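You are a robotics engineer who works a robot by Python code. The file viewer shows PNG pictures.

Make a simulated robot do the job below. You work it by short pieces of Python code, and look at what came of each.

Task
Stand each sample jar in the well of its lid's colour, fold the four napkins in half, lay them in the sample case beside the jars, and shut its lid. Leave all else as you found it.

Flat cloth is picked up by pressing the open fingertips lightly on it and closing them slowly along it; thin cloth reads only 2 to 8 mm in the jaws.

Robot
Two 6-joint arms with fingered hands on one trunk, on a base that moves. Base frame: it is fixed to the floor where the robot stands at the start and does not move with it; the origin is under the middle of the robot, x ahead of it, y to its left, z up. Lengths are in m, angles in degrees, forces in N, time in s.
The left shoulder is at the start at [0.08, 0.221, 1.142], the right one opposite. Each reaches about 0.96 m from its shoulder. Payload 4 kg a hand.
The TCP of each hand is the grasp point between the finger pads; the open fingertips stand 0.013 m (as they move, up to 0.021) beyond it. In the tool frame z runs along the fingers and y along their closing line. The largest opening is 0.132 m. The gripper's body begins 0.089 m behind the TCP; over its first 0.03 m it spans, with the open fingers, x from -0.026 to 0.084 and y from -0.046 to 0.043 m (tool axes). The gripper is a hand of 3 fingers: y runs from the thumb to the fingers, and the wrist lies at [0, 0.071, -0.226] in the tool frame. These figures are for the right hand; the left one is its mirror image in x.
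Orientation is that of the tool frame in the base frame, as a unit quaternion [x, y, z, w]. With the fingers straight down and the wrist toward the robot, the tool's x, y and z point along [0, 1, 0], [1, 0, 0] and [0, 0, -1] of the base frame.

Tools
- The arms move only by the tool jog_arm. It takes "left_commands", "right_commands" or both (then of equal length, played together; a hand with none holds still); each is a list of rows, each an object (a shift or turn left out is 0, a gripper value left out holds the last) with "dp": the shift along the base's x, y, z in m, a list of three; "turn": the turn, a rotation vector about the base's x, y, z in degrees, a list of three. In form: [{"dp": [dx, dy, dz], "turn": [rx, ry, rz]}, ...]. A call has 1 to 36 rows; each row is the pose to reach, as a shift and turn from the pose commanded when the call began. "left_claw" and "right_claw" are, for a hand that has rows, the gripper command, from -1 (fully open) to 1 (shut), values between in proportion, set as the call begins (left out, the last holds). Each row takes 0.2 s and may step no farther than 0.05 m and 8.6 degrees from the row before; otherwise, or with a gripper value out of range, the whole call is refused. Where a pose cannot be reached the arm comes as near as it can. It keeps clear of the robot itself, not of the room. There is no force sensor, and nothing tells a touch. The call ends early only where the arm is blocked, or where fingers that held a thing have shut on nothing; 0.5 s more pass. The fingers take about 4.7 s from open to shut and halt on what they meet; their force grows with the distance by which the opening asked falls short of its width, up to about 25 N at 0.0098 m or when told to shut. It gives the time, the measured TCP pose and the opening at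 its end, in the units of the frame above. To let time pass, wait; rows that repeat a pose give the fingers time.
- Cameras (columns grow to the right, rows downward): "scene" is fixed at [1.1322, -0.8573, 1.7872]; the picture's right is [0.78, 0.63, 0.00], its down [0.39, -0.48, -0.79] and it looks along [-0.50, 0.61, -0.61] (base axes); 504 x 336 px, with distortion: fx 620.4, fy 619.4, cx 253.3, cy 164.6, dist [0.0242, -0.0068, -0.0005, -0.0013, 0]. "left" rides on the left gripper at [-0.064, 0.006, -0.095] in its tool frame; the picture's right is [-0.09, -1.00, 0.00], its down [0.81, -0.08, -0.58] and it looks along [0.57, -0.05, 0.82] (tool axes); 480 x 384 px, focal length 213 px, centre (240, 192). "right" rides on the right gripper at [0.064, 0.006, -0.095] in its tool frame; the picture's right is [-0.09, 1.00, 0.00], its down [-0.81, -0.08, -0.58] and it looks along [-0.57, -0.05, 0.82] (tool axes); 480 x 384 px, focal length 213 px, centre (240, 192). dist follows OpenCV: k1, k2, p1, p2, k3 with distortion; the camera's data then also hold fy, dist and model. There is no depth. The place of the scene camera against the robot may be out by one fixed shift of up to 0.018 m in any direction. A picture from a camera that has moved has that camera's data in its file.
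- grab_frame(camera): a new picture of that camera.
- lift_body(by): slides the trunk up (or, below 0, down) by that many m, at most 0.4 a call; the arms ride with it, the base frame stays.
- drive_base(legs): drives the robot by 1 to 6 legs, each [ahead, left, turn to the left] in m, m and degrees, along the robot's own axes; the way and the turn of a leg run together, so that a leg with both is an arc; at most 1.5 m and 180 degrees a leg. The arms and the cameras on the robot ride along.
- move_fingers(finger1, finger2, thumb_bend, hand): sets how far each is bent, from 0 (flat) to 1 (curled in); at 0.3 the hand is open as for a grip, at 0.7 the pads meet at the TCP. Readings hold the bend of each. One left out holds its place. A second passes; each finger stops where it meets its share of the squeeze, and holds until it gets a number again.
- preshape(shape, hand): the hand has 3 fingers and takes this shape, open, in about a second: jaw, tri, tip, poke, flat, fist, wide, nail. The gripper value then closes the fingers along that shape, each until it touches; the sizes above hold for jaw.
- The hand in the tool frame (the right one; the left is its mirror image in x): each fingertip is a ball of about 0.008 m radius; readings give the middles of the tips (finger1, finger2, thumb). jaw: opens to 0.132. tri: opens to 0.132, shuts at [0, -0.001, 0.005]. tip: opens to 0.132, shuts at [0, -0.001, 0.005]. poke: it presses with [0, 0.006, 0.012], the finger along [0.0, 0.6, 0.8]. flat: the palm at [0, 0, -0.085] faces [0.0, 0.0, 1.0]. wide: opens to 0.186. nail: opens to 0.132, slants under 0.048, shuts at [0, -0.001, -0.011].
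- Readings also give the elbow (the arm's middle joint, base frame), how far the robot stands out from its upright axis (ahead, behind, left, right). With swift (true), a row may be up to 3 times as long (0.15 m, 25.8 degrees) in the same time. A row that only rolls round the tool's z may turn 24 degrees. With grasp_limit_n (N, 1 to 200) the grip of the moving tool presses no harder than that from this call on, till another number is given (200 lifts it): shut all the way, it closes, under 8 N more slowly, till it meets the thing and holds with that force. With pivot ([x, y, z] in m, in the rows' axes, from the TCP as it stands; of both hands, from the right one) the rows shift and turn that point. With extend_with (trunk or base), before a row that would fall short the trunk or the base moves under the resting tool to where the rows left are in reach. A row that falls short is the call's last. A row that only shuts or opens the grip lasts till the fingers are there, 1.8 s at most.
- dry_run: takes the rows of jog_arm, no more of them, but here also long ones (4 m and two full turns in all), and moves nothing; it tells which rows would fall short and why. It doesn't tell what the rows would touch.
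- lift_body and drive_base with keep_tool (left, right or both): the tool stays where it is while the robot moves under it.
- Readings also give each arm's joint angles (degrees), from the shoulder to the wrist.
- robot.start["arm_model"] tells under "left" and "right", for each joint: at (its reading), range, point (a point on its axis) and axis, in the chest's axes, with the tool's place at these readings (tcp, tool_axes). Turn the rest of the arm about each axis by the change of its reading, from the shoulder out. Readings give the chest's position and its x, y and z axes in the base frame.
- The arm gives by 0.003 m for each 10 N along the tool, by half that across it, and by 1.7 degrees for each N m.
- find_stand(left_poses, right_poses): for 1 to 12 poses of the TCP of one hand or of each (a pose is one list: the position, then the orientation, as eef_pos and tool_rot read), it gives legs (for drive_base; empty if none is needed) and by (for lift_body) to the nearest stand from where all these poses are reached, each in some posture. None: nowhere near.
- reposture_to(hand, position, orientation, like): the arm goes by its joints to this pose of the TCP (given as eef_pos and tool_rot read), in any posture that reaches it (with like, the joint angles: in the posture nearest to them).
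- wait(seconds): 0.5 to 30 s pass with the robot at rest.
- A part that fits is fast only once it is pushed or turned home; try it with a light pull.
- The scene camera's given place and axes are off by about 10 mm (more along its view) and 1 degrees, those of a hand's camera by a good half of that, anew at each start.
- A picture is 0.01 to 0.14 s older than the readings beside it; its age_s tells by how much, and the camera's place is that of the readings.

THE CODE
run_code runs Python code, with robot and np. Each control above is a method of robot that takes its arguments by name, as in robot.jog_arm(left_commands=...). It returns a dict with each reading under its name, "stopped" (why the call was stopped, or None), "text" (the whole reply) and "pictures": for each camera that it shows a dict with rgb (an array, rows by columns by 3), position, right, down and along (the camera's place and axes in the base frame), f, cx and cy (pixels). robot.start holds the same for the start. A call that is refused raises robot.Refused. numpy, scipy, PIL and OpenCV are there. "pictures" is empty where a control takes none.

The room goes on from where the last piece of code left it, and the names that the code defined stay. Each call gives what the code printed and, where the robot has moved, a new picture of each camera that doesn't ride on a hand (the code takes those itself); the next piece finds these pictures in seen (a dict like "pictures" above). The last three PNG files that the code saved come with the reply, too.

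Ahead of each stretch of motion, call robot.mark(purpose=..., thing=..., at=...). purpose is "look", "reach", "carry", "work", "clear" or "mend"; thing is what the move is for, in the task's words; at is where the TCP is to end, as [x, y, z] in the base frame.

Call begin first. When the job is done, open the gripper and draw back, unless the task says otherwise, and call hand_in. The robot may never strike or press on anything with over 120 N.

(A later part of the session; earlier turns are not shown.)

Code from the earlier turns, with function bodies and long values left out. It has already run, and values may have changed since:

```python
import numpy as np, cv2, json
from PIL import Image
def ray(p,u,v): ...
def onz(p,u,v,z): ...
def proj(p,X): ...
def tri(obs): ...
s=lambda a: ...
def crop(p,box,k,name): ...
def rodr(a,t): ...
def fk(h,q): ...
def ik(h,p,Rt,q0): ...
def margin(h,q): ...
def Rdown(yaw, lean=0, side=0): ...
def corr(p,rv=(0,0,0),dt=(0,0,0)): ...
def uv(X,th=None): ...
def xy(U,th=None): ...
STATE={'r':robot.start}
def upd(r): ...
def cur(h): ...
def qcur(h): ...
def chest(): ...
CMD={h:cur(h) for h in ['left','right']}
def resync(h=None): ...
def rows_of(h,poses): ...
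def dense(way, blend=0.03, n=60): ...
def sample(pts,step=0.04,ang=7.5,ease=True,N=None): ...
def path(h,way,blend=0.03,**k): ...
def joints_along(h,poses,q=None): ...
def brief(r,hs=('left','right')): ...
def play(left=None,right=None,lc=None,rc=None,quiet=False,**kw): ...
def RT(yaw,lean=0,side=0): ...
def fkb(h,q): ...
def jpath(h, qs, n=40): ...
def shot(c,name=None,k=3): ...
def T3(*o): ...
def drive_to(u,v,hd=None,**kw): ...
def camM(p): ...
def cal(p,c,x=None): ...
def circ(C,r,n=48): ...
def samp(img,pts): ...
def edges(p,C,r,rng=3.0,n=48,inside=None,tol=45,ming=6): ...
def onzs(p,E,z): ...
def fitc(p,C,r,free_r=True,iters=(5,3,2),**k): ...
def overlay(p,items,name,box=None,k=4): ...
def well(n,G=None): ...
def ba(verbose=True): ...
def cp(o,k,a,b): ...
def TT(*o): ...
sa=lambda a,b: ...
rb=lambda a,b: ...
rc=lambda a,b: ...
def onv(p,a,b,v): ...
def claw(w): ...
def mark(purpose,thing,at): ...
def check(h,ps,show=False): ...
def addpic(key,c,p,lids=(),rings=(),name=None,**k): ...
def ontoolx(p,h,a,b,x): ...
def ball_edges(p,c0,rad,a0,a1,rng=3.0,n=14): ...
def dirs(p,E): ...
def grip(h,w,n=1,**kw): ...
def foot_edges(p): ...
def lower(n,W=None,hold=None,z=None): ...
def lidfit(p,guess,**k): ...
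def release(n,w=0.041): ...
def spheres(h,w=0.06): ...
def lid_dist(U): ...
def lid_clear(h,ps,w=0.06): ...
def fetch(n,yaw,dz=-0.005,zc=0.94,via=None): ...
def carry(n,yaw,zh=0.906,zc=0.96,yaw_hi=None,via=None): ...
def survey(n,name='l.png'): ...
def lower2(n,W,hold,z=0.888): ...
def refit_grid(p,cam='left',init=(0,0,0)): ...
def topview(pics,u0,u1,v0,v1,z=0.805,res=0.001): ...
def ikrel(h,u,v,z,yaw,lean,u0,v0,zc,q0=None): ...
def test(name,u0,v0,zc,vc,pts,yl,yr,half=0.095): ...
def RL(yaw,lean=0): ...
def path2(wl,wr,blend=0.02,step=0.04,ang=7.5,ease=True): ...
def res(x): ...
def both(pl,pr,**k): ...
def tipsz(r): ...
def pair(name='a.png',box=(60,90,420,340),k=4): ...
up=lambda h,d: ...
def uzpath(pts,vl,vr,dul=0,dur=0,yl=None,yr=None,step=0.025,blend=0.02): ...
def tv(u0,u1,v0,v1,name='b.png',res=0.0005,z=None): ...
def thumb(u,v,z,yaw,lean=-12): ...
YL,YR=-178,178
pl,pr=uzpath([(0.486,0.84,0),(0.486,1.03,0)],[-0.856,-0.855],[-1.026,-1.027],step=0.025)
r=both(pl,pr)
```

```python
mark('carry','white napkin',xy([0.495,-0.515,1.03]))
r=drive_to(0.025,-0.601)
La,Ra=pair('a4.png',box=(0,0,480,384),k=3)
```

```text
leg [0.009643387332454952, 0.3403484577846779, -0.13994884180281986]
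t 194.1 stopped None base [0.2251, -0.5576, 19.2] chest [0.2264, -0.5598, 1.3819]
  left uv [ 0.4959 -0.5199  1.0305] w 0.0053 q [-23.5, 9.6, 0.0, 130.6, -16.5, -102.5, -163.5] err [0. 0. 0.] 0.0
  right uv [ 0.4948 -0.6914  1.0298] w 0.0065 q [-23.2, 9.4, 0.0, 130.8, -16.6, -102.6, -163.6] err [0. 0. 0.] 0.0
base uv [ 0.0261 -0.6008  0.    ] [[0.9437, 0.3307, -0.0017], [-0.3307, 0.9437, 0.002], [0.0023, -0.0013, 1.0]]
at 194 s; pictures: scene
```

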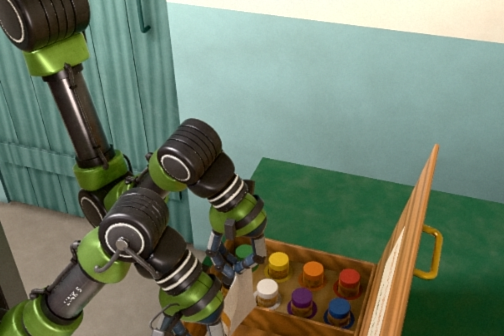

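View /workdir/runs/start0/a4.png

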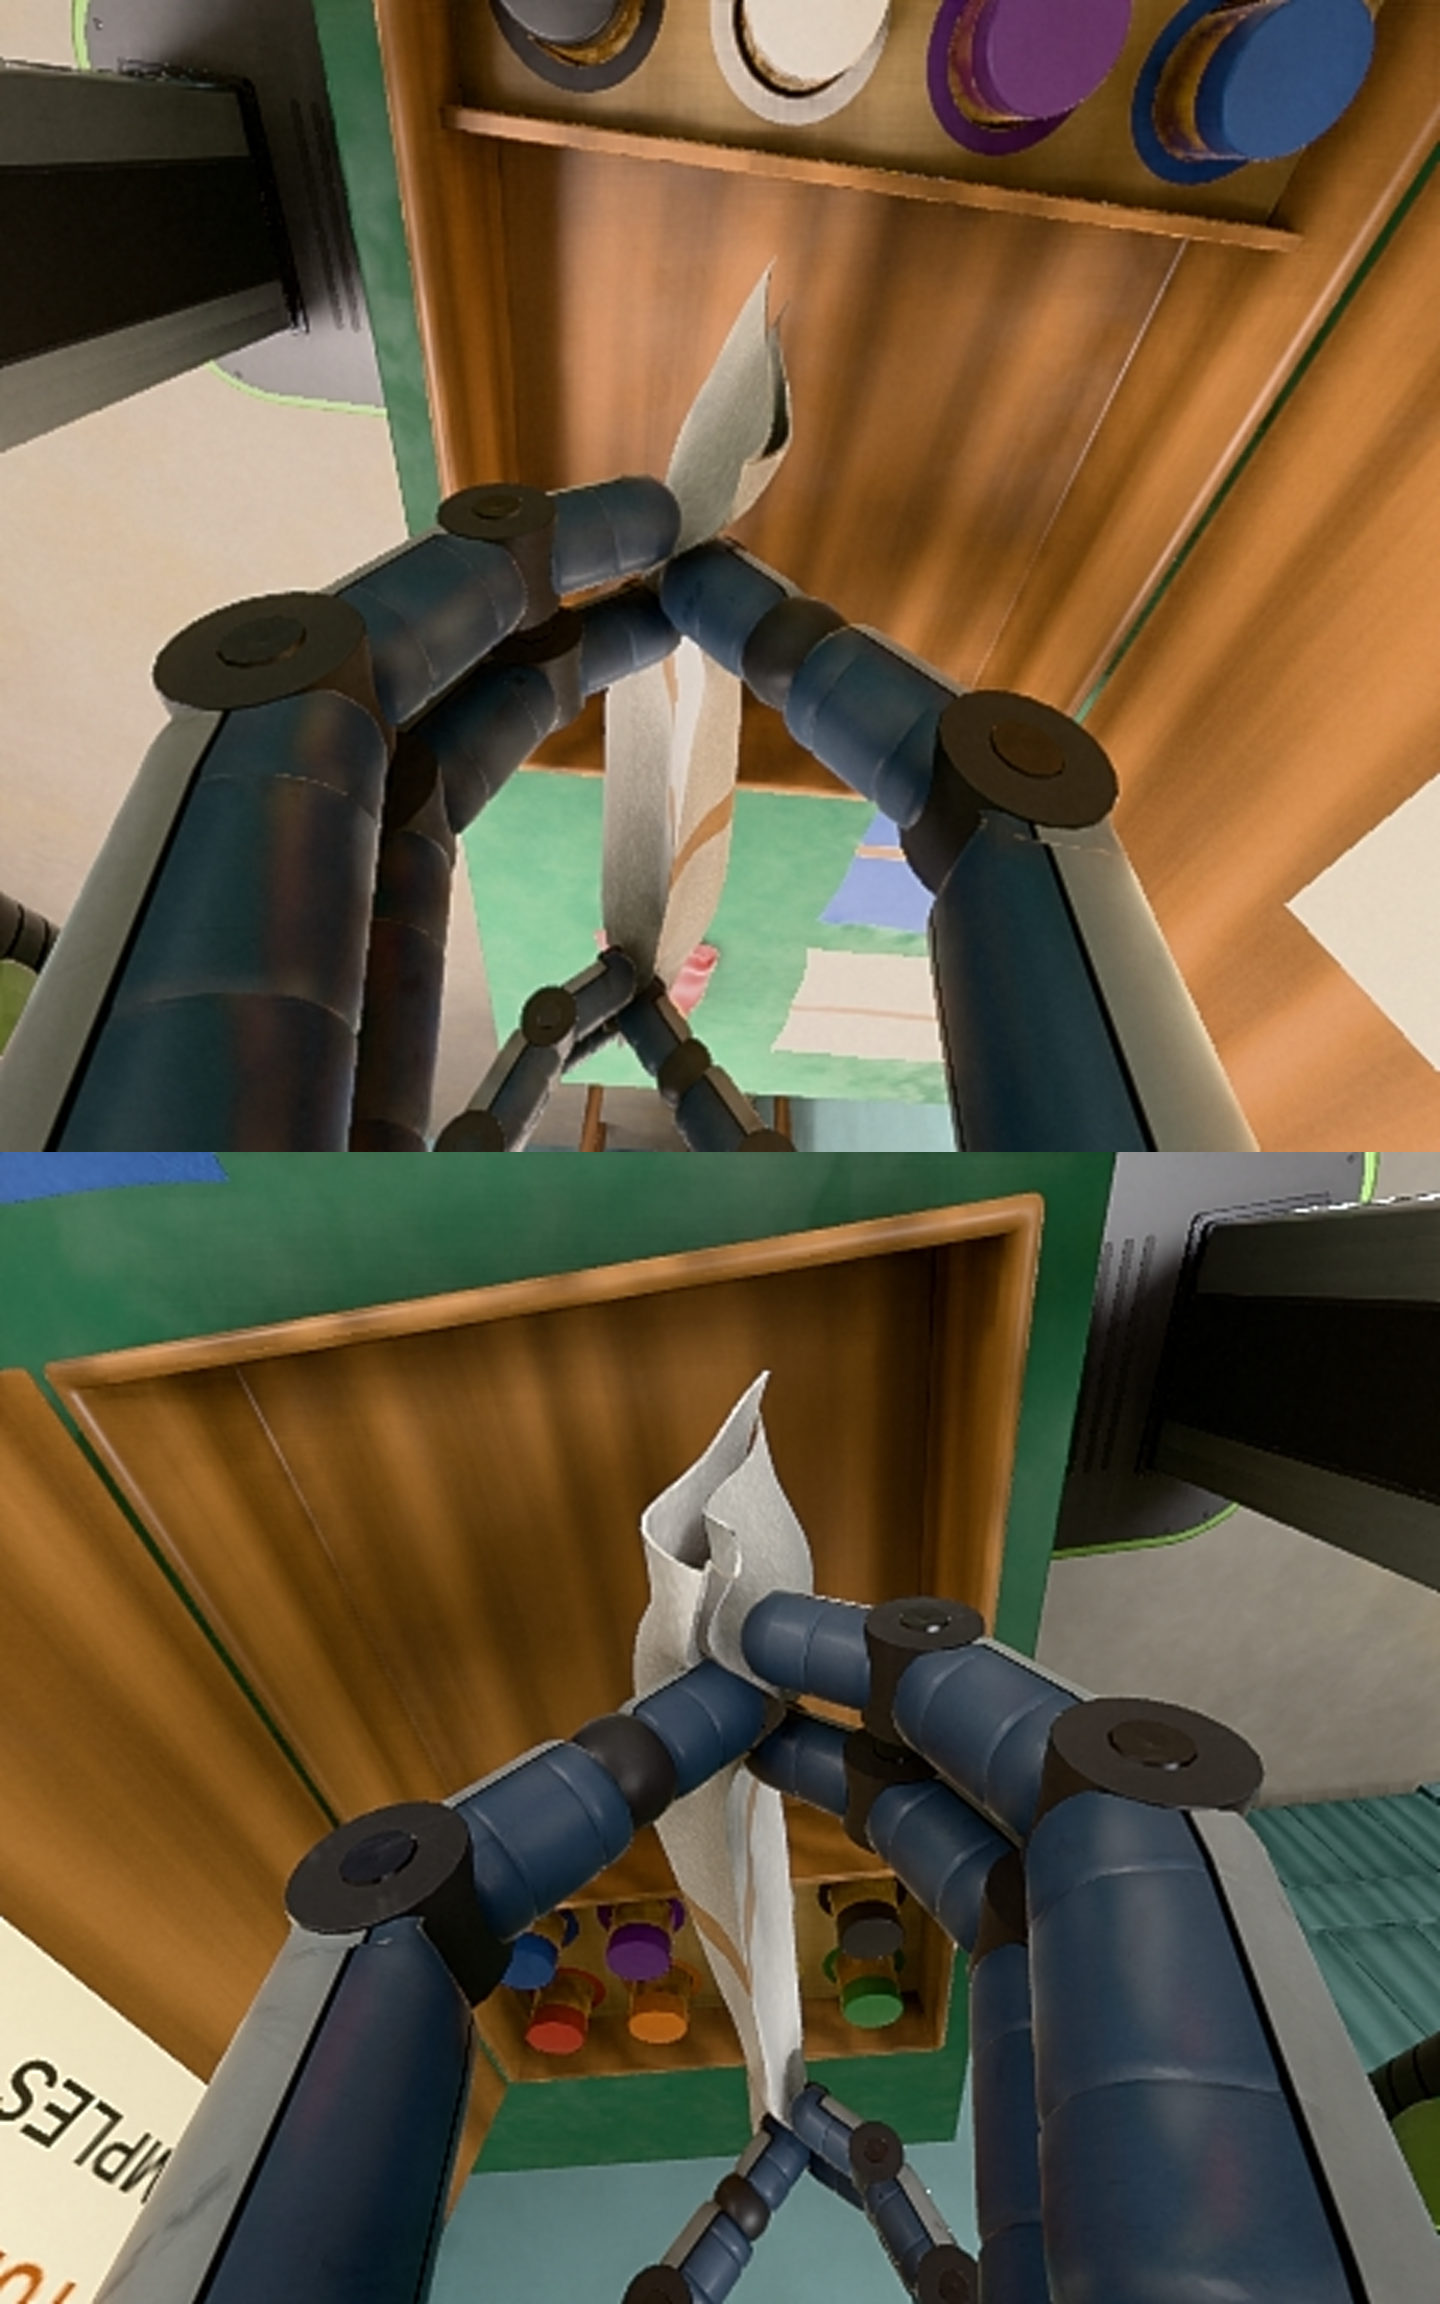

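```python
Lc,Rc=cal(La,'left'),cal(Ra,'right')
def PL(x,y,z): return np.round(uv(onz(Lc,x/3,y/3,z)),4)
def PR(x,y,z): return np.round(uv(onz(Rc,x/3,(y-1152)/3,z)),4)
print('divider top right edge',PL(447,124,0.875),PL(1297,250,0.875))
print('floor back',PL(1185,240,0.814),PL(975,690,0.814),PR(240,1372,0.814),PR(440,1770,0.814))
print('floor front',PL(497,150,0.814),PL(518,480,0.814),PR(935,1250,0.814),PR(922,1590,0.814))
print('right wall inner rim',PR(1008,1235,0.895),PR(85,1385,0.895),'outer',PR(1043,1195,0.895),PR(45,1365,0.895))
print('cams',uv(Lc['position']),uv(Rc['position']))
Image.fromarray(np.concatenate([topview([Lc,Rc],0.35,0.75,-0.80,-0.40,0.893,0.0006),topview([Lc,Rc],0.35,0.75,-0.80,-0.40,0.814,0.0006)],0)).save('b4.png')
```

```text
divider top right edge [ 0.3988 -0.4624  0.875 ] [ 0.688  -0.4621  0.875 ]
floor back [ 0.6873 -0.4663  0.814 ] [ 0.6908 -0.7346  0.814 ] [ 0.6873 -0.7439  0.814 ] [ 0.6869 -0.5255  0.814 ]
floor front [ 0.396  -0.4705  0.814 ] [ 0.3967 -0.6184  0.814 ] [ 0.3973 -0.746   0.814 ] [ 0.3961 -0.6039  0.814 ]
right wall inner rim [ 0.3995 -0.7475  0.895 ] [ 0.6844 -0.7486  0.895 ] outer [ 0.3909 -0.7552  0.895 ] [ 0.6928 -0.7553  0.895 ]
cams [ 0.4884 -0.4548  1.1239] [ 0.4841 -0.7491  1.1241]
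at 194 s; pictures: b4.png
```

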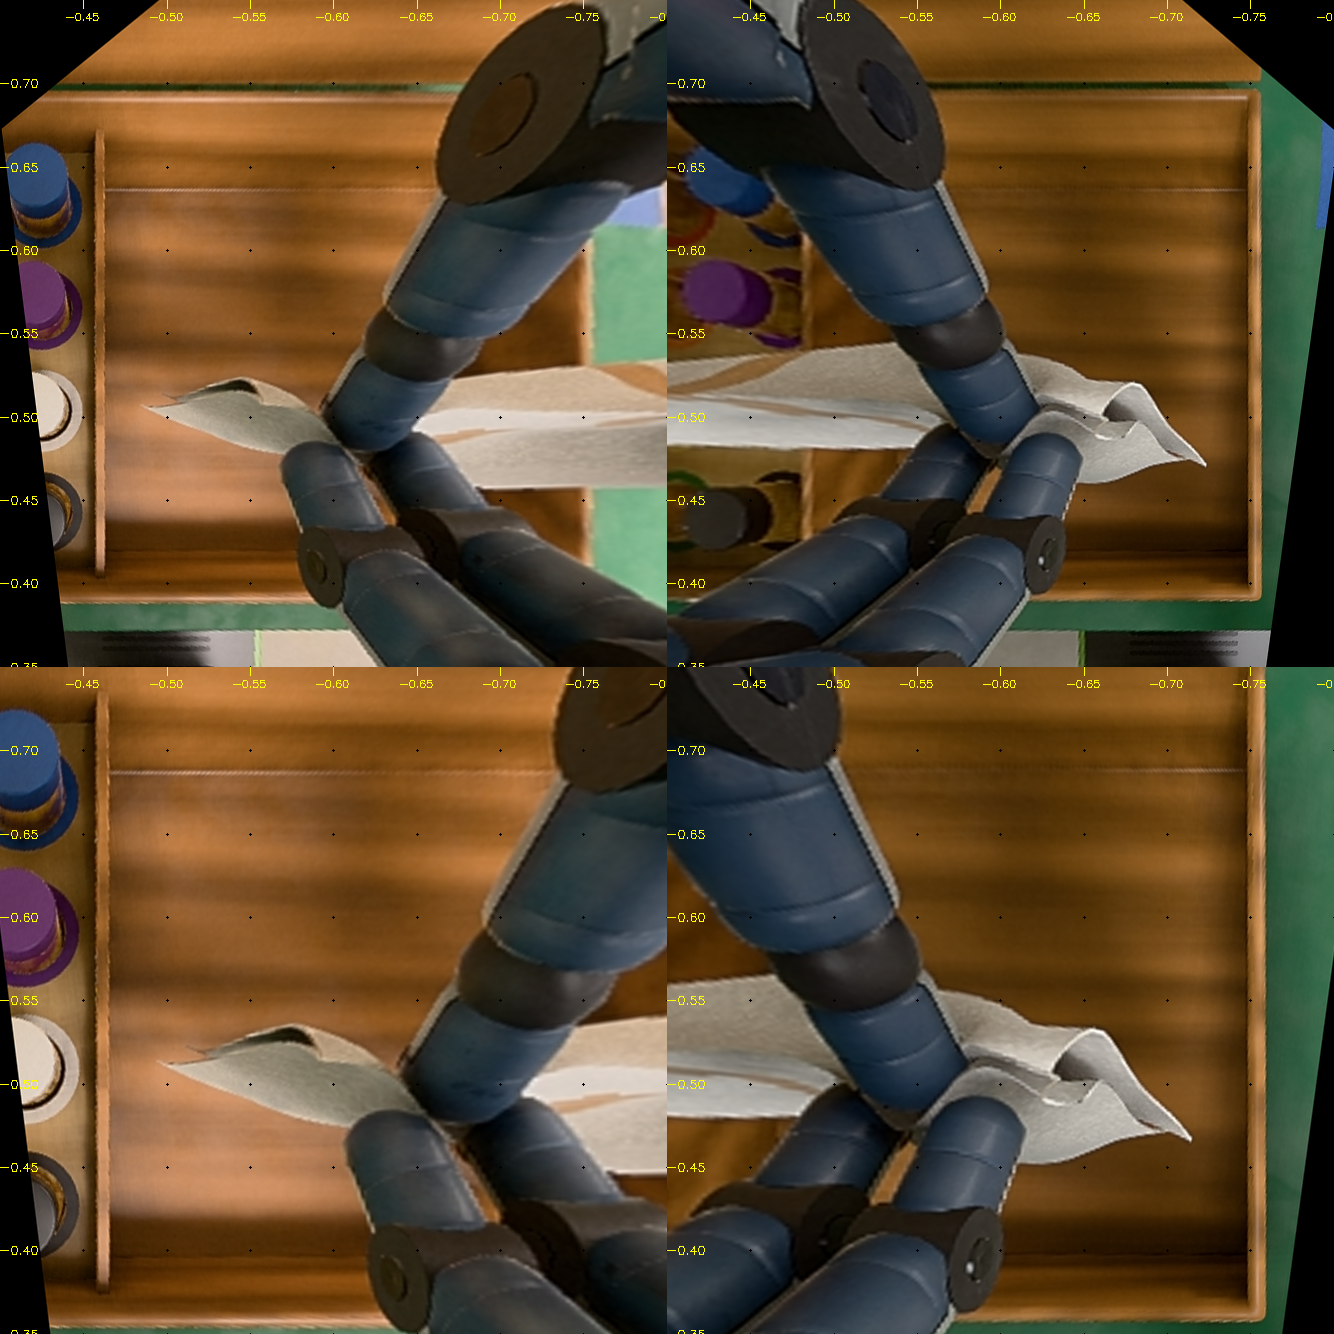

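```python
def lay(ue,zf,vl,vr,L=0.108,go=True,z_end=None):
    ua=ue-0.115;zt=zf+L+0.004
    ze=zf+0.021 if z_end is None else z_end
    pts=[(ua,zt+0.012,0),(ua+0.032,zt-0.012,0),(ue-0.012,ze+0.004,0),(ue,ze,0)]
    pl,pr=uzpath(pts,vl,vr,step=0.018,blend=0.02)
    print('lid clear',lid_clear('left',pl,0.03),lid_clear('right',pr,0.03))
    if go: return both(pl,pr)
mark('carry','white napkin',xy([0.61,-0.519,0.835]))
r=lay(0.61,0.814,-0.519,-0.691);tipsz(r)
La,Ra=pair('c1.png',box=(0,40,480,384),k=2)
```

```text
left rows 16 ik err 0.0000 margin 9 last q [ -18.   12.    0.   90.  -14.  -65. -159.] elbow zmin 1.009
right rows 16 ik err 0.0000 margin 9 last q [ -17.   12.    0.   90.  -14.  -65. -159.] elbow zmin 1.008
lid clear 0.030965833054488863 0.030959560419785793
t 198.3 stopped None base [0.2249, -0.5571, 19.2] chest [0.2265, -0.5565, 1.3819]
  left uv [ 0.6102 -0.5165  0.8346] w 0.0053 q [-17.6, 11.6, 0.0, 91.3, -13.7, -65.3, -158.8] err [-0.0007  0.0024 -0.0004] 0.2
  right uv [ 0.6096 -0.6883  0.835 ] w 0.0065 q [-17.5, 11.7, 0.0, 91.3, -13.6, -65.5, -159.2] err [-0.0013  0.0024  0.    ] 0.4
   left cmd z 0.8350 meas z 0.8346 w 0.0053 bend [0.67, 0.67, 0.7] tips [[-0.0109, 0.0146, 0.0027], [0.0124, 0.013, 0.005], [-0.0003, 0.0019, 0.0013]]
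   right cmd z 0.8350 meas z 0.8350 w 0.0065 bend [0.67, 0.67, 0.71] tips [[0.0116, 0.0142, 0.0022], [-0.0124, 0.0138, 0.0042], [0.0, 0.0022, 0.0006]]
at 198 s; pictures: scene, c1.png
```

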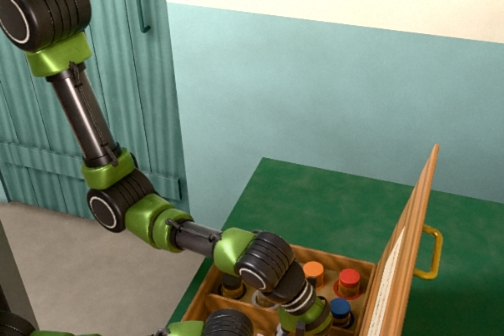

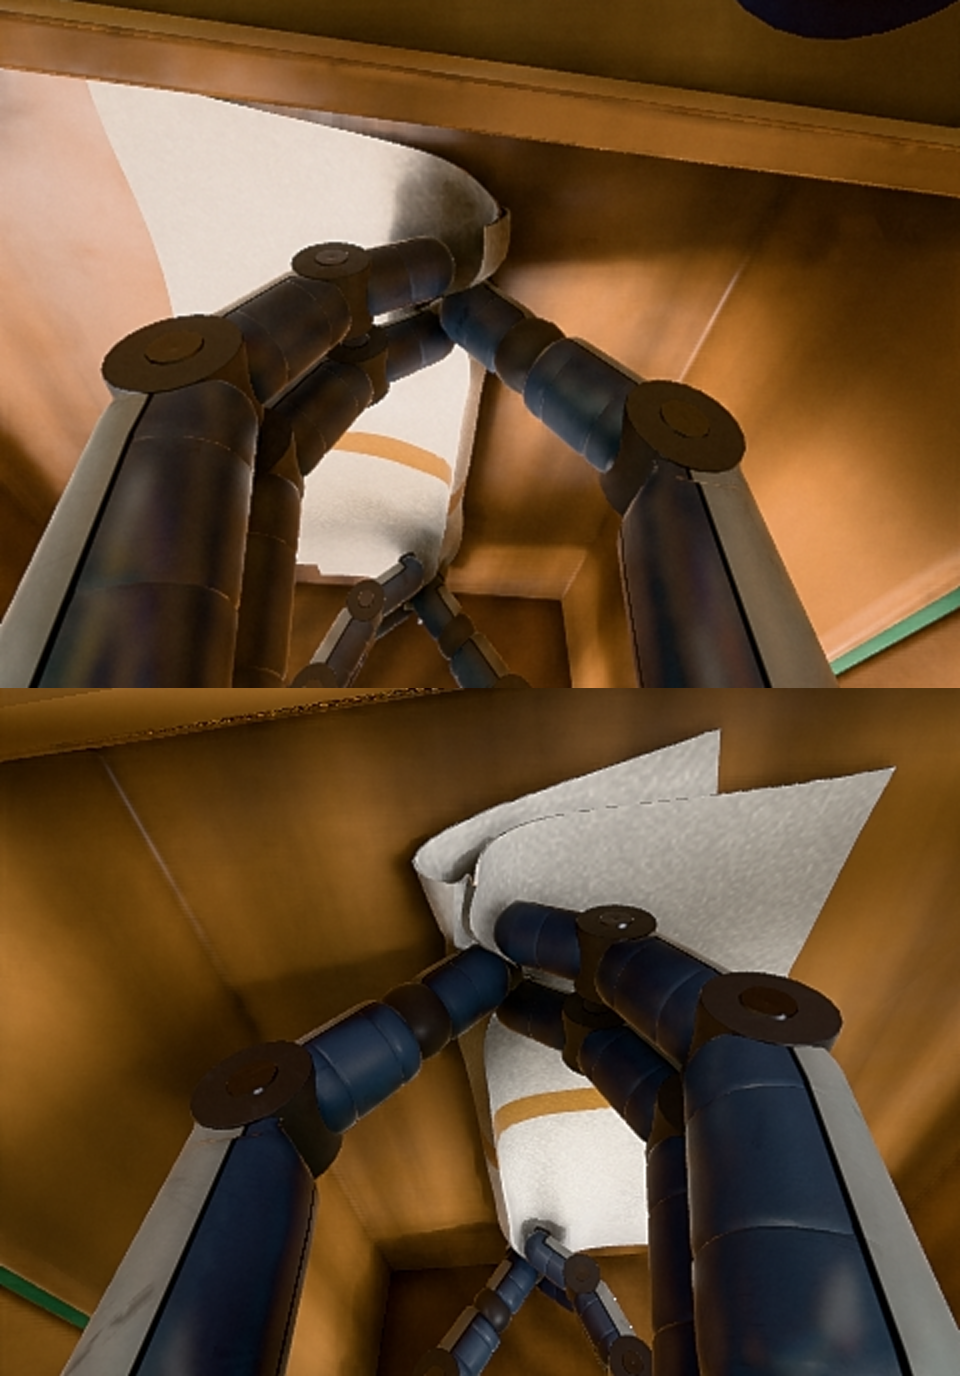

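```python
tv(0.42,0.70,-0.76,-0.44,name='c2.png',z=0.817)
mark('clear','white napkin',xy([0.60,-0.519,0.95]))
r=both([CMD['left']]*2,[CMD['right']]*2,lc=claw(0.03),rc=claw(0.03));tipsz(r)
La,Ra=pair('c3.png',box=(0,40,480,384),k=2)
```

```text
t 200.2 stopped None base [0.2249, -0.5571, 19.2] chest [0.2263, -0.5565, 1.3819]
  left uv [ 0.6104 -0.5176  0.8349] w 0.0313 q [-17.8, 11.7, 0.0, 91.2, -13.9, -65.3, -158.7] err [-0.0001  0.0015 -0.0001] 0.2
  right uv [ 0.6099 -0.6894  0.8345] w 0.0307 q [-17.4, 11.7, 0.0, 91.3, -13.5, -65.3, -159.3] err [-0.0006  0.0014 -0.0005] 0.4
   left cmd z 0.8350 meas z 0.8349 w 0.0313 bend [0.61, 0.61, 0.6] tips [[-0.012, 0.0232, 0.0049], [0.0119, 0.0233, 0.0053], [0.0002, -0.0251, 0.0038]]
   right cmd z 0.8350 meas z 0.8345 w 0.0307 bend [0.61, 0.61, 0.61] tips [[0.0117, 0.0225, 0.0048], [-0.0117, 0.0232, 0.0056], [0.0004, -0.0243, 0.004]]
at 200 s; pictures: scene, c2.png, c3.png
```

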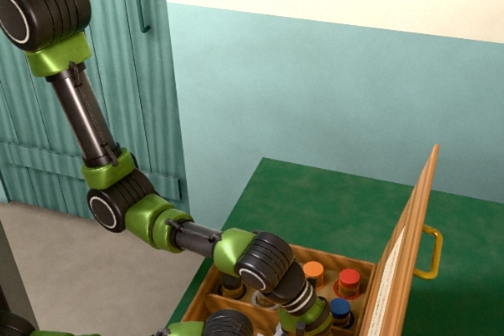

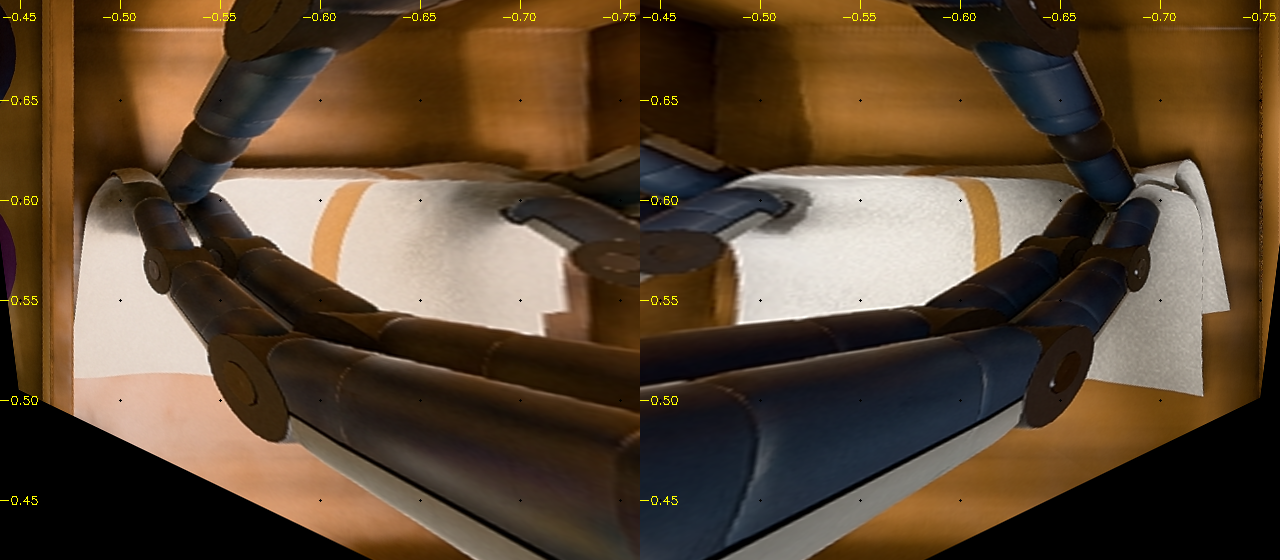

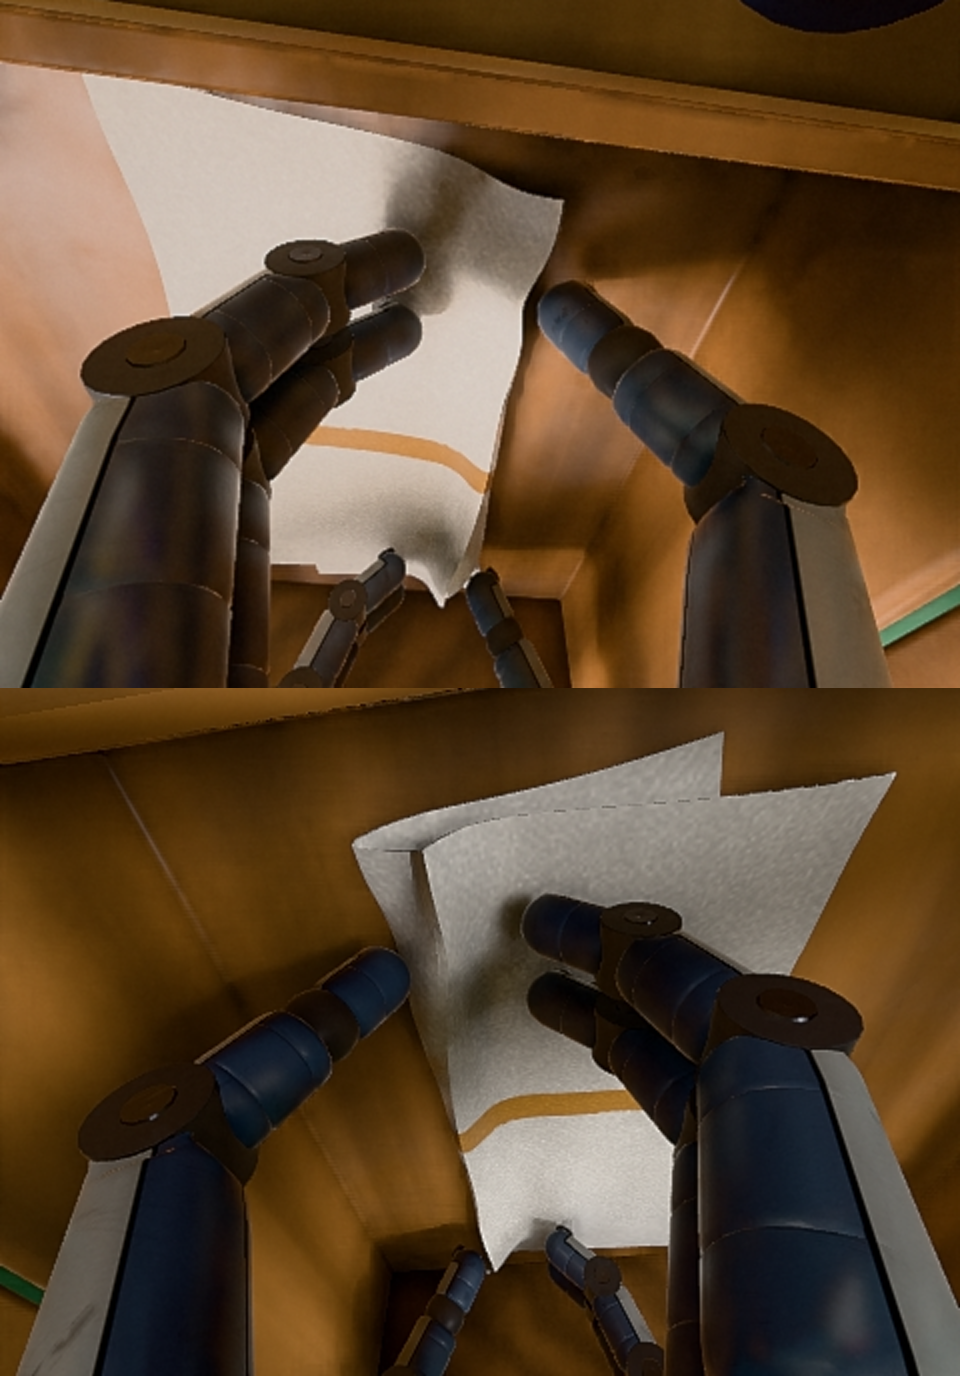

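```python
Image.fromarray(topview([cal(La,'left'),cal(Ra,'right')],0.47,0.66,-0.76,-0.46,0.818,0.0004)).save('c4.png')
im=np.concatenate([cv2.resize(np.ascontiguousarray(La['rgb'][250:360,120:290]),None,fx=8,fy=8,interpolation=cv2.INTER_CUBIC),cv2.resize(np.ascontiguousarray(Ra['rgb'][250:360,190:360]),None,fx=8,fy=8,interpolation=cv2.INTER_CUBIC)],0)
Image.fromarray(im).save('c5.png')
im=np.concatenate([cv2.resize(np.ascontiguousarray(La['rgb'][60:240,20:300]),None,fx=5,fy=5,interpolation=cv2.INTER_CUBIC),cv2.resize(np.ascontiguousarray(Ra['rgb'][50:230,170:450]),None,fx=5,fy=5,interpolation=cv2.INTER_CUBIC)],0)
Image.fromarray(im).save('c6.png')
```

```text
at 200 s; pictures: c4.png, c5.png, c6.png
```

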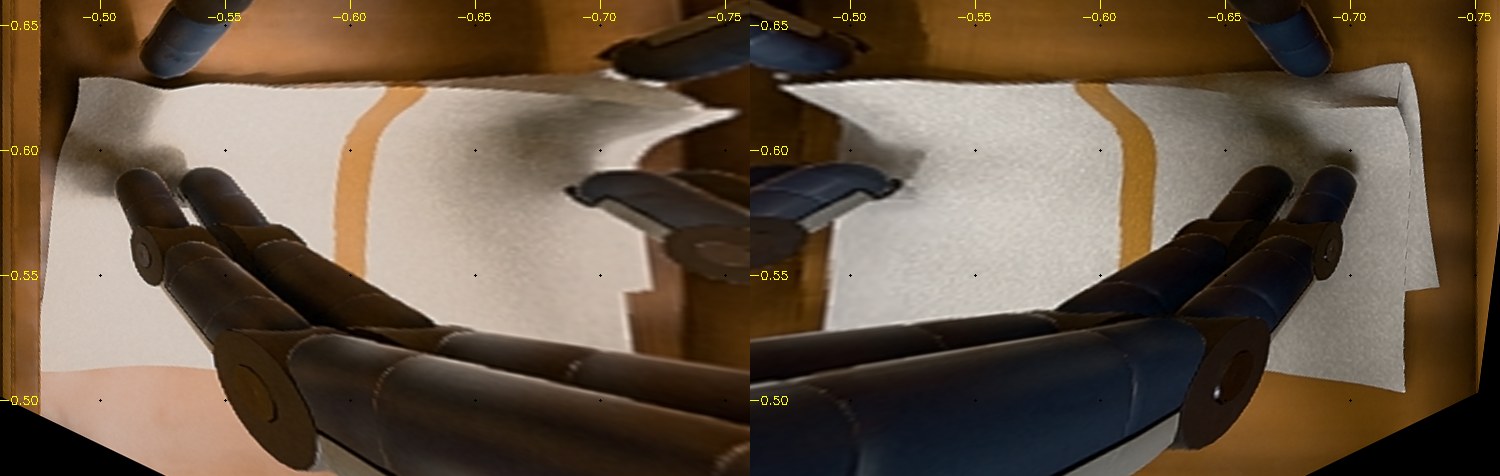

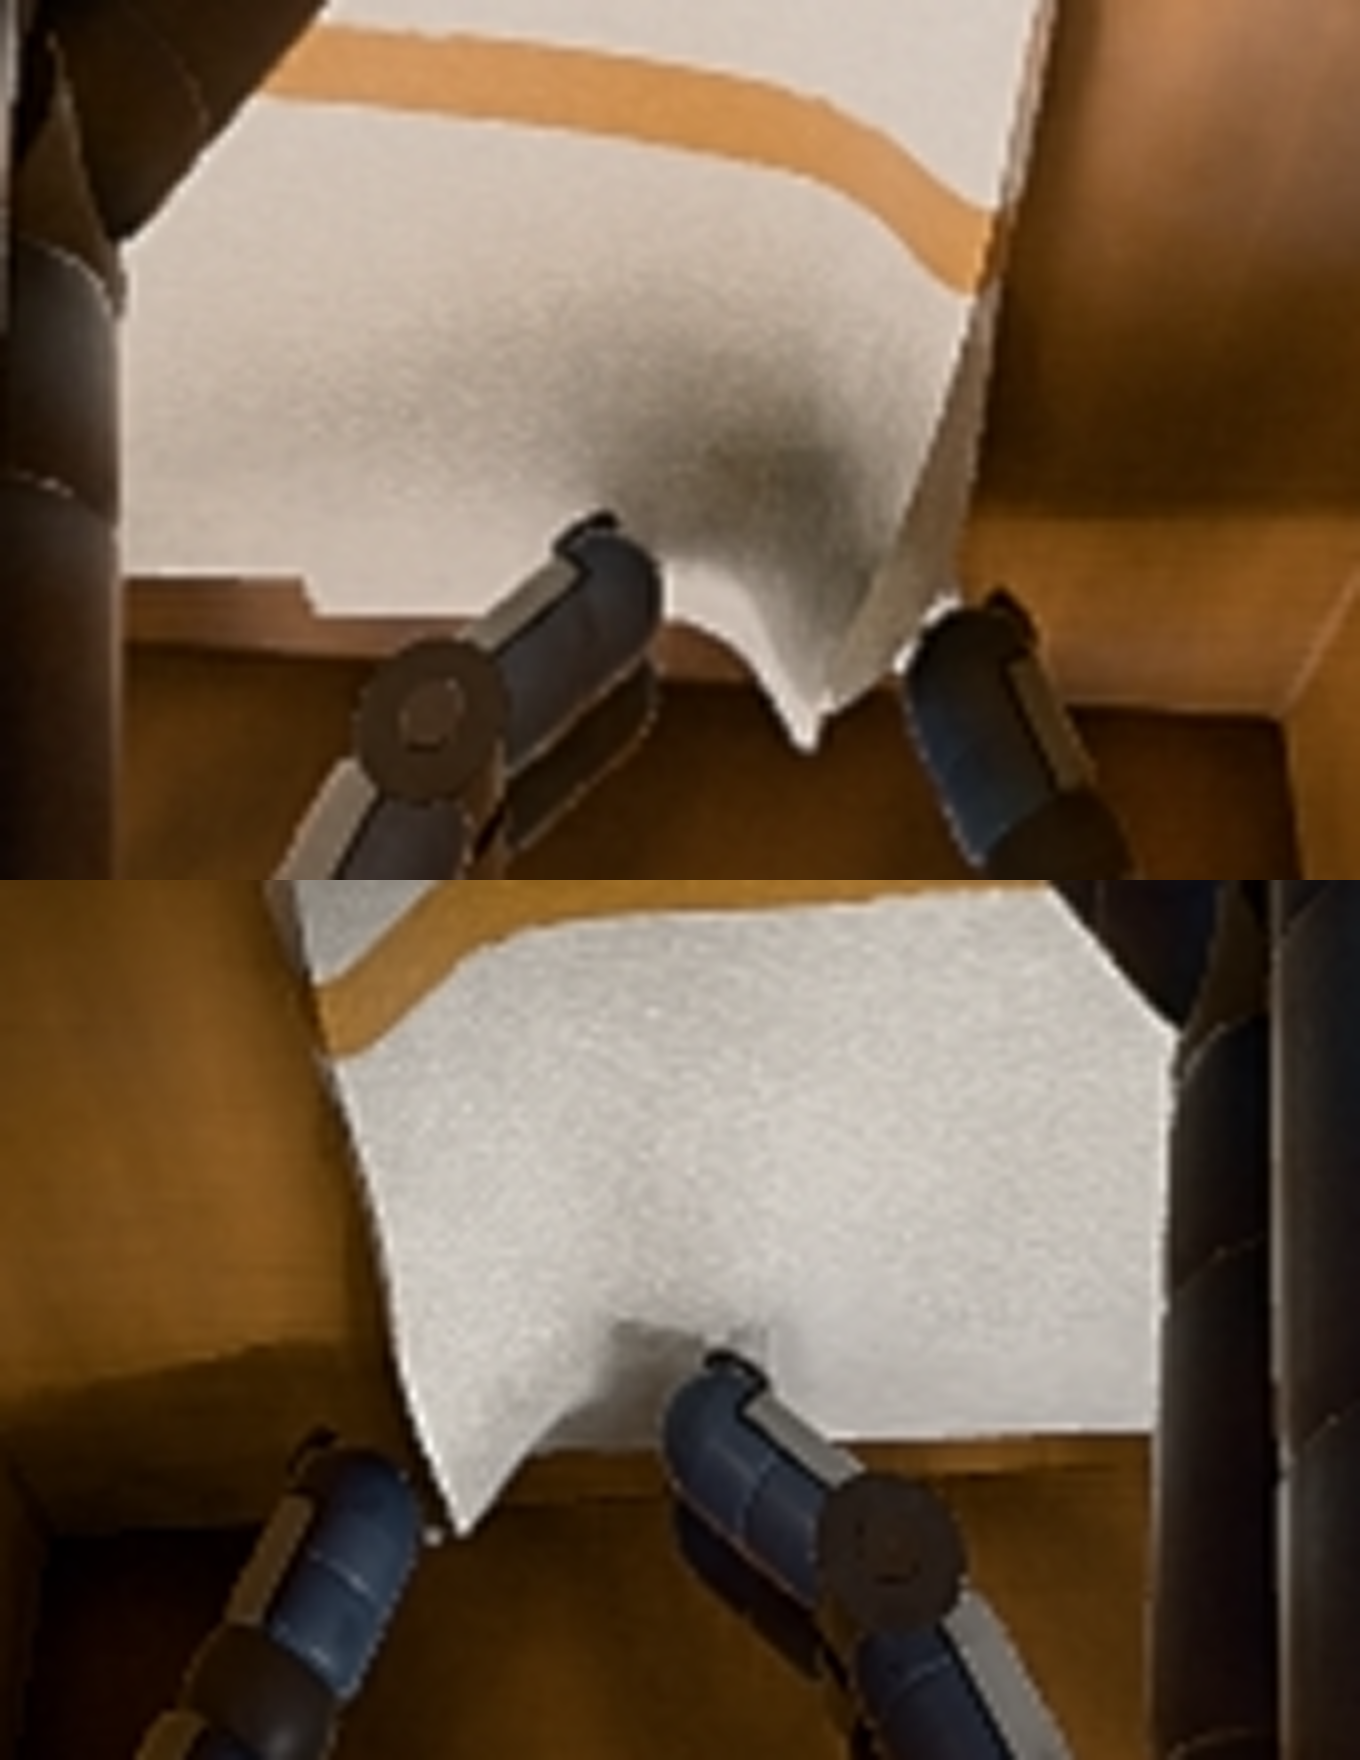

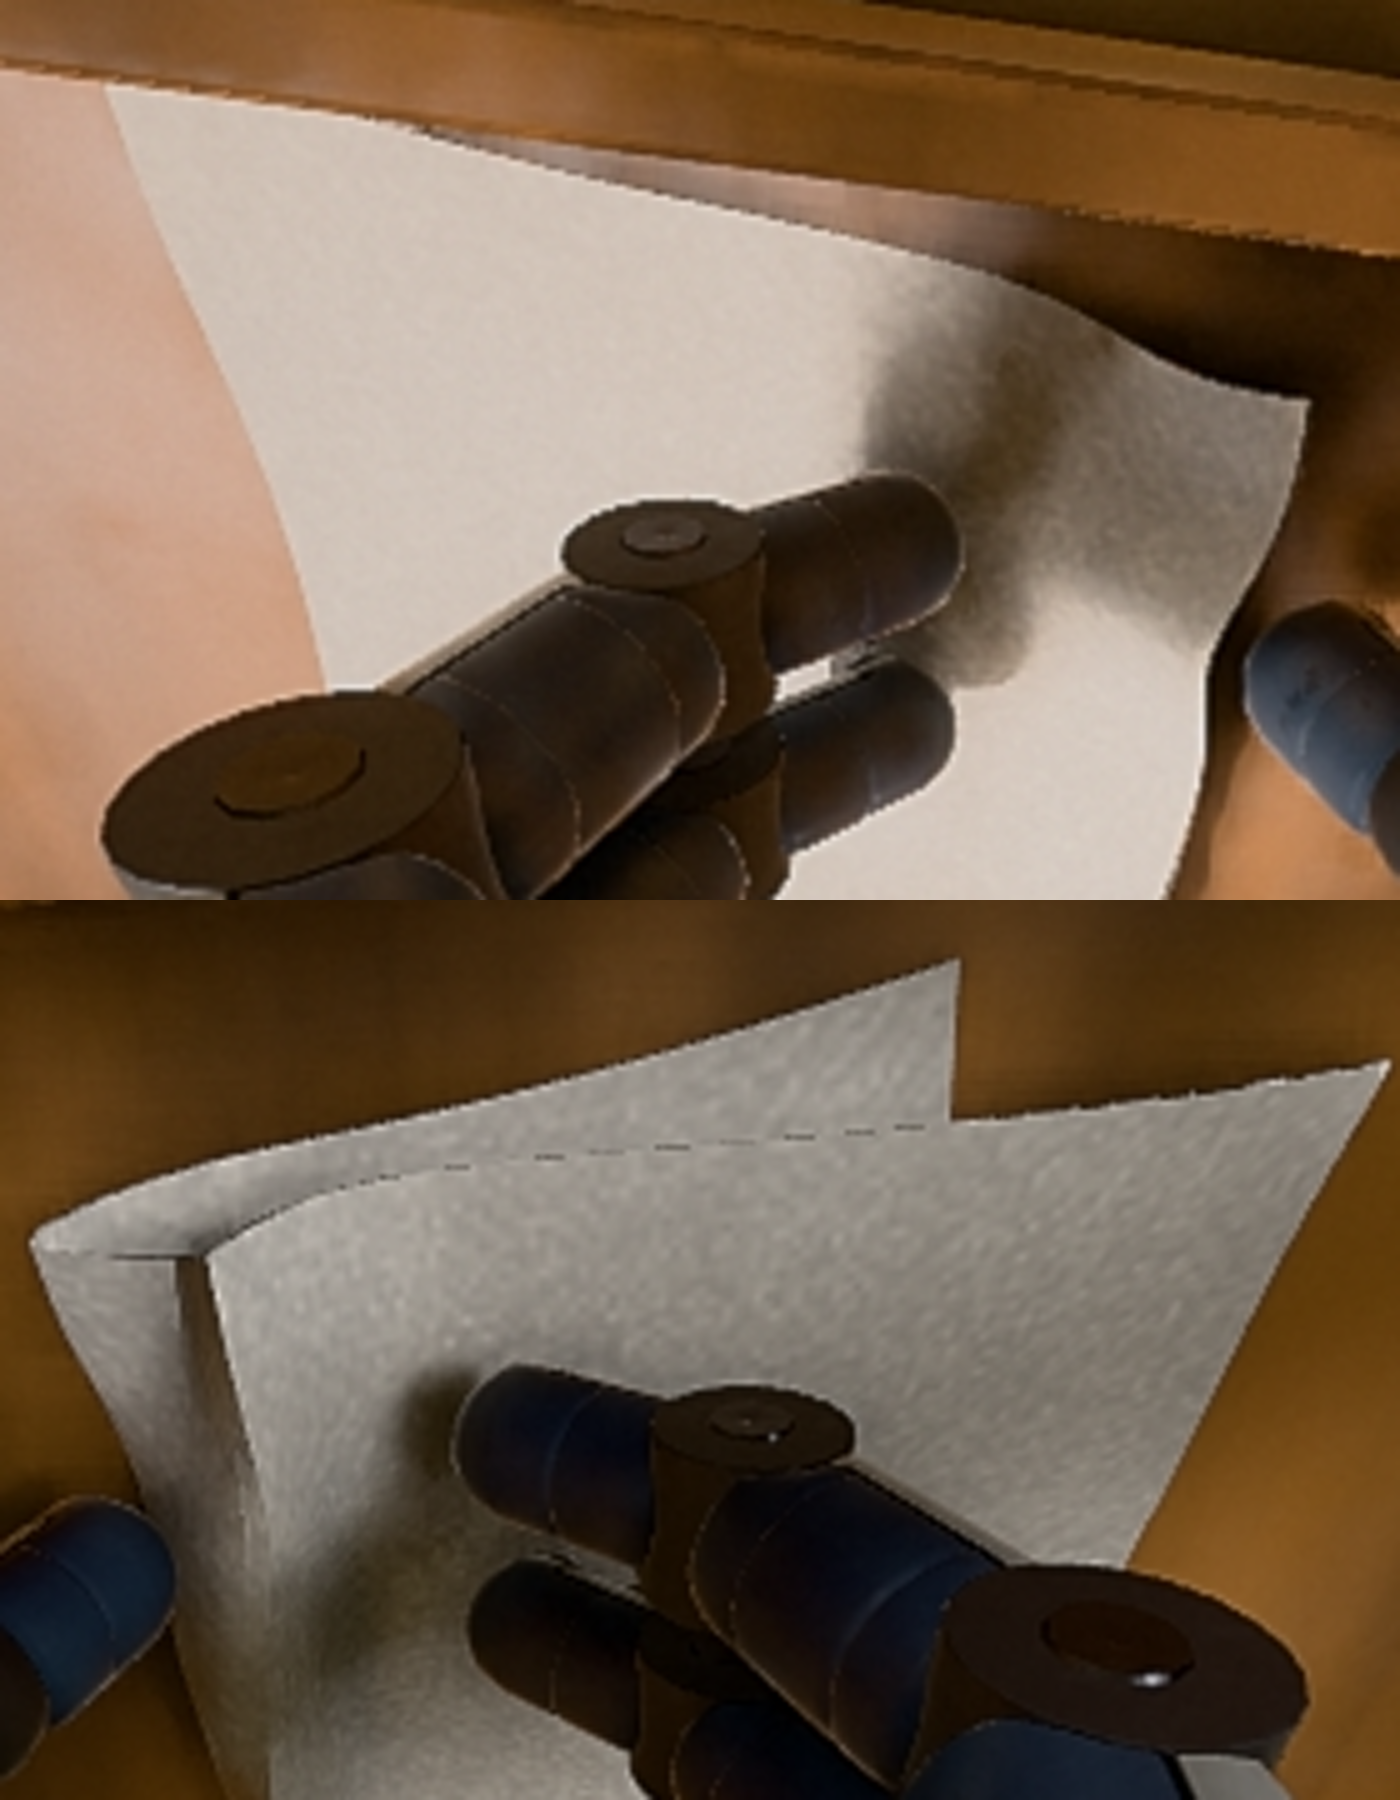

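```python
def ftip(h,u,v,z,lean,w=0.031,yaw=None):
    Rm=RL((YL if h=='left' else YR) if yaw is None else yaw,lean)
    return (xy([u,v,z])-Rm@np.array([0,w/2+0.008,0.005]),Rm)
def tipuv(h):
    P0,R0=cur(h);return np.array([uv(P0+R0@np.array(t)) for t in STATE['r'][h+'_fingertips']])
def wall_clear(h,ps,w=0.031):
    c,r_=spheres(h,w);o=[]
    for p,Rm in dense([CMD[h]]+list(ps),0)[::2]:
        U=np.array([uv(x) for x in p+c@Rm.T])
        def boxd(lo,hi): return np.linalg.norm(np.maximum(np.maximum(np.array(lo)-U,U-np.array(hi)),0),axis=1)-r_
        o.append([boxd((0.687,-0.756,0.8),(0.697,-0.29,0.895)).min(),boxd((0.388,-0.756,0.8),(0.397,-0.29,0.895)).min(),boxd((0.388,-0.756,0.8),(0.697,-0.746,0.895)).min(),boxd((0.388,-0.463,0.8),(0.697,-0.456,0.875)).min(),boxd((0.388,-0.45,0.8),(0.697,-0.29,0.888)).min()])
    return dict(zip(['back','front','right','div','jars'],np.round(np.min(o,0),4)))
print(tipuv('left'),tipuv('right'))
wl=[ftip('left',0.583,-0.519,0.834,10),ftip('left',0.580,-0.519,0.8245,20)]
wr=[ftip('right',0.578,-0.689,0.834,10),ftip('right',0.572,-0.689,0.8245,20)]
pl,pr=path2(wl,wr,blend=0.004,step=0.012,ang=5)
check('left',pl);check('right',pr)
print(wall_clear('left',pl),wall_clear('right',pr))
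print(wall_clear('right',[wr[-1],ftip('right',0.607,-0.689,0.8245,20)]))
```

```text
[[ 0.5869 -0.5063  0.8301]
 [ 0.5875 -0.5302  0.8297]
 [ 0.6355 -0.5169  0.831 ]] [[ 0.587  -0.7004  0.8299]
 [ 0.5871 -0.677   0.829 ]
 [ 0.6342 -0.6907  0.8304]]
left rows 6 ik err 0.0000 margin 14 last q [ -22.   -0.    0.  100.  -29.  -45. -146.] elbow zmin 1.007
right rows 6 ik err 0.0000 margin 13 last q [ -21.   -2.    0.  101.  -28.  -45. -147.] elbow zmin 1.006
{'back': np.float64(0.0153), 'front': np.float64(0.0851), 'right': np.float64(0.1974), 'div': np.float64(0.0287), 'jars': np.float64(0.0162)} {'back': np.float64(0.0153), 'front': np.float64(0.082), 'right': np.float64(0.009), 'div': np.float64(0.1973), 'jars': np.float64(0.2103)}
{'back': np.float64(0.0153), 'front': np.float64(0.0809), 'right': np.float64(0.0084), 'div': np.float64(0.1973), 'jars': np.float64(0.2103)}
at 200 s; pictures: none, as the robot has not moved
```

```python
mark('work','white napkin',wr[-1][0])
r=both(pl,pr);tipsz(r);print(tipuv('left'),tipuv('right'))
La,Ra=pair('c7.png',box=(0,40,480,384),k=2)
```

```text
t 201.9 stopped None base [0.2249, -0.5571, 19.2] chest [0.2257, -0.5567, 1.3819]
  left uv [ 0.6008 -0.5166  0.8373] w 0.0313 q [-21.5, -0.7, 0.0, 100.3, -28.4, -45.3, -146.4] err [-0.0001  0.0017  0.0001] 0.2
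  right uv [ 0.5927 -0.6878  0.8367] w 0.0307 q [-21.9, -1.8, 0.0, 101.3, -29.0, -45.5, -145.9] err [-0.0003  0.002  -0.0005] 0.2
   left cmd z 0.8372 meas z 0.8373 w 0.0313 bend [0.61, 0.61, 0.6] tips [[-0.012, 0.0232, 0.0049], [0.0119, 0.0233, 0.0053], [0.0002, -0.0251, 0.0038]]
   right cmd z 0.8372 meas z 0.8367 w 0.0307 bend [0.61, 0.61, 0.61] tips [[0.0117, 0.0225, 0.0048], [-0.0117, 0.0232, 0.0056], [0.0004, -0.0243, 0.004]]
[[ 0.5803 -0.5054  0.8247]
 [ 0.5811 -0.5293  0.8245]
 [ 0.6257 -0.5159  0.8422]] [[ 0.5728 -0.6987  0.8244]
 [ 0.5732 -0.6753  0.8236]
 [ 0.6169 -0.6891  0.8412]]
at 202 s; pictures: scene, c7.png
```

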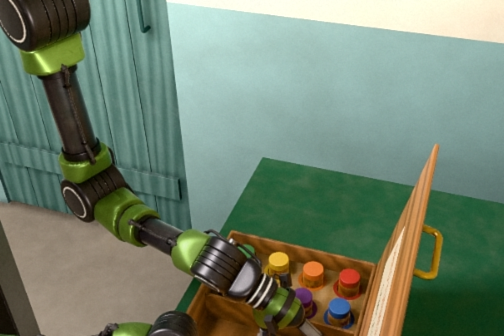

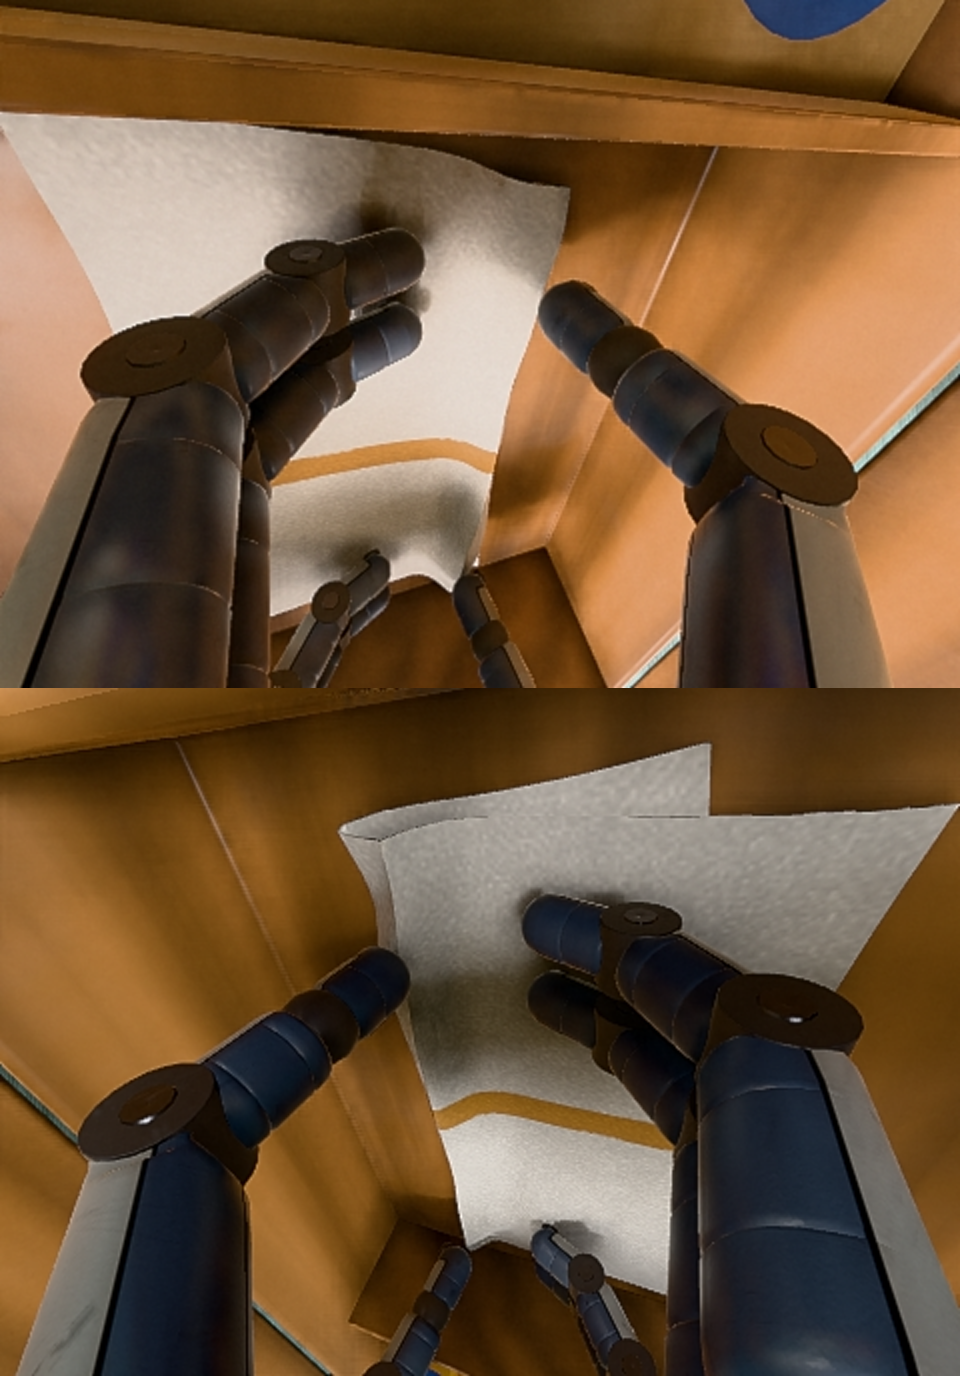

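```python
wl=[ftip('left',0.580,-0.519,0.8205,20),ftip('left',0.583,-0.519,0.8205,20)]
wr=[ftip('right',0.572,-0.689,0.8205,20),ftip('right',0.584,-0.689,0.8205,20)]
pl,pr=path2(wl,wr,blend=0.001,step=0.005,ang=5)
r=both(pl,pr);print(tipuv('left'),tipuv('right'))
La,Ra=pair('c8.png',box=(0,40,480,384),k=2)
Image.fromarray(topview([cal(La,'left'),cal(Ra,'right')],0.47,0.68,-0.76,-0.46,0.814,0.0004)).save('c9.png')
```

```text
t 203.5 stopped None base [0.2249, -0.5571, 19.2] chest [0.2255, -0.5568, 1.3819]
  left uv [ 0.6036 -0.5166  0.8336] w 0.0313 q [-21.3, -0.3, 0.0, 99.2, -28.6, -44.6, -146.1] err [-0.0003  0.0016  0.0004] 0.1
  right uv [ 0.6049 -0.6884  0.8332] w 0.0307 q [-21.1, -0.1, 0.0, 98.9, -28.6, -44.4, -146.3] err [ 0.      0.0015 -0.    ] 0.2
[[ 0.5831 -0.5054  0.8209]
 [ 0.5839 -0.5293  0.8208]
 [ 0.6284 -0.516   0.8386]] [[ 0.585  -0.6993  0.8208]
 [ 0.5855 -0.6759  0.8201]
 [ 0.6291 -0.6897  0.8378]]
at 204 s; pictures: scene, c8.png, c9.png
```

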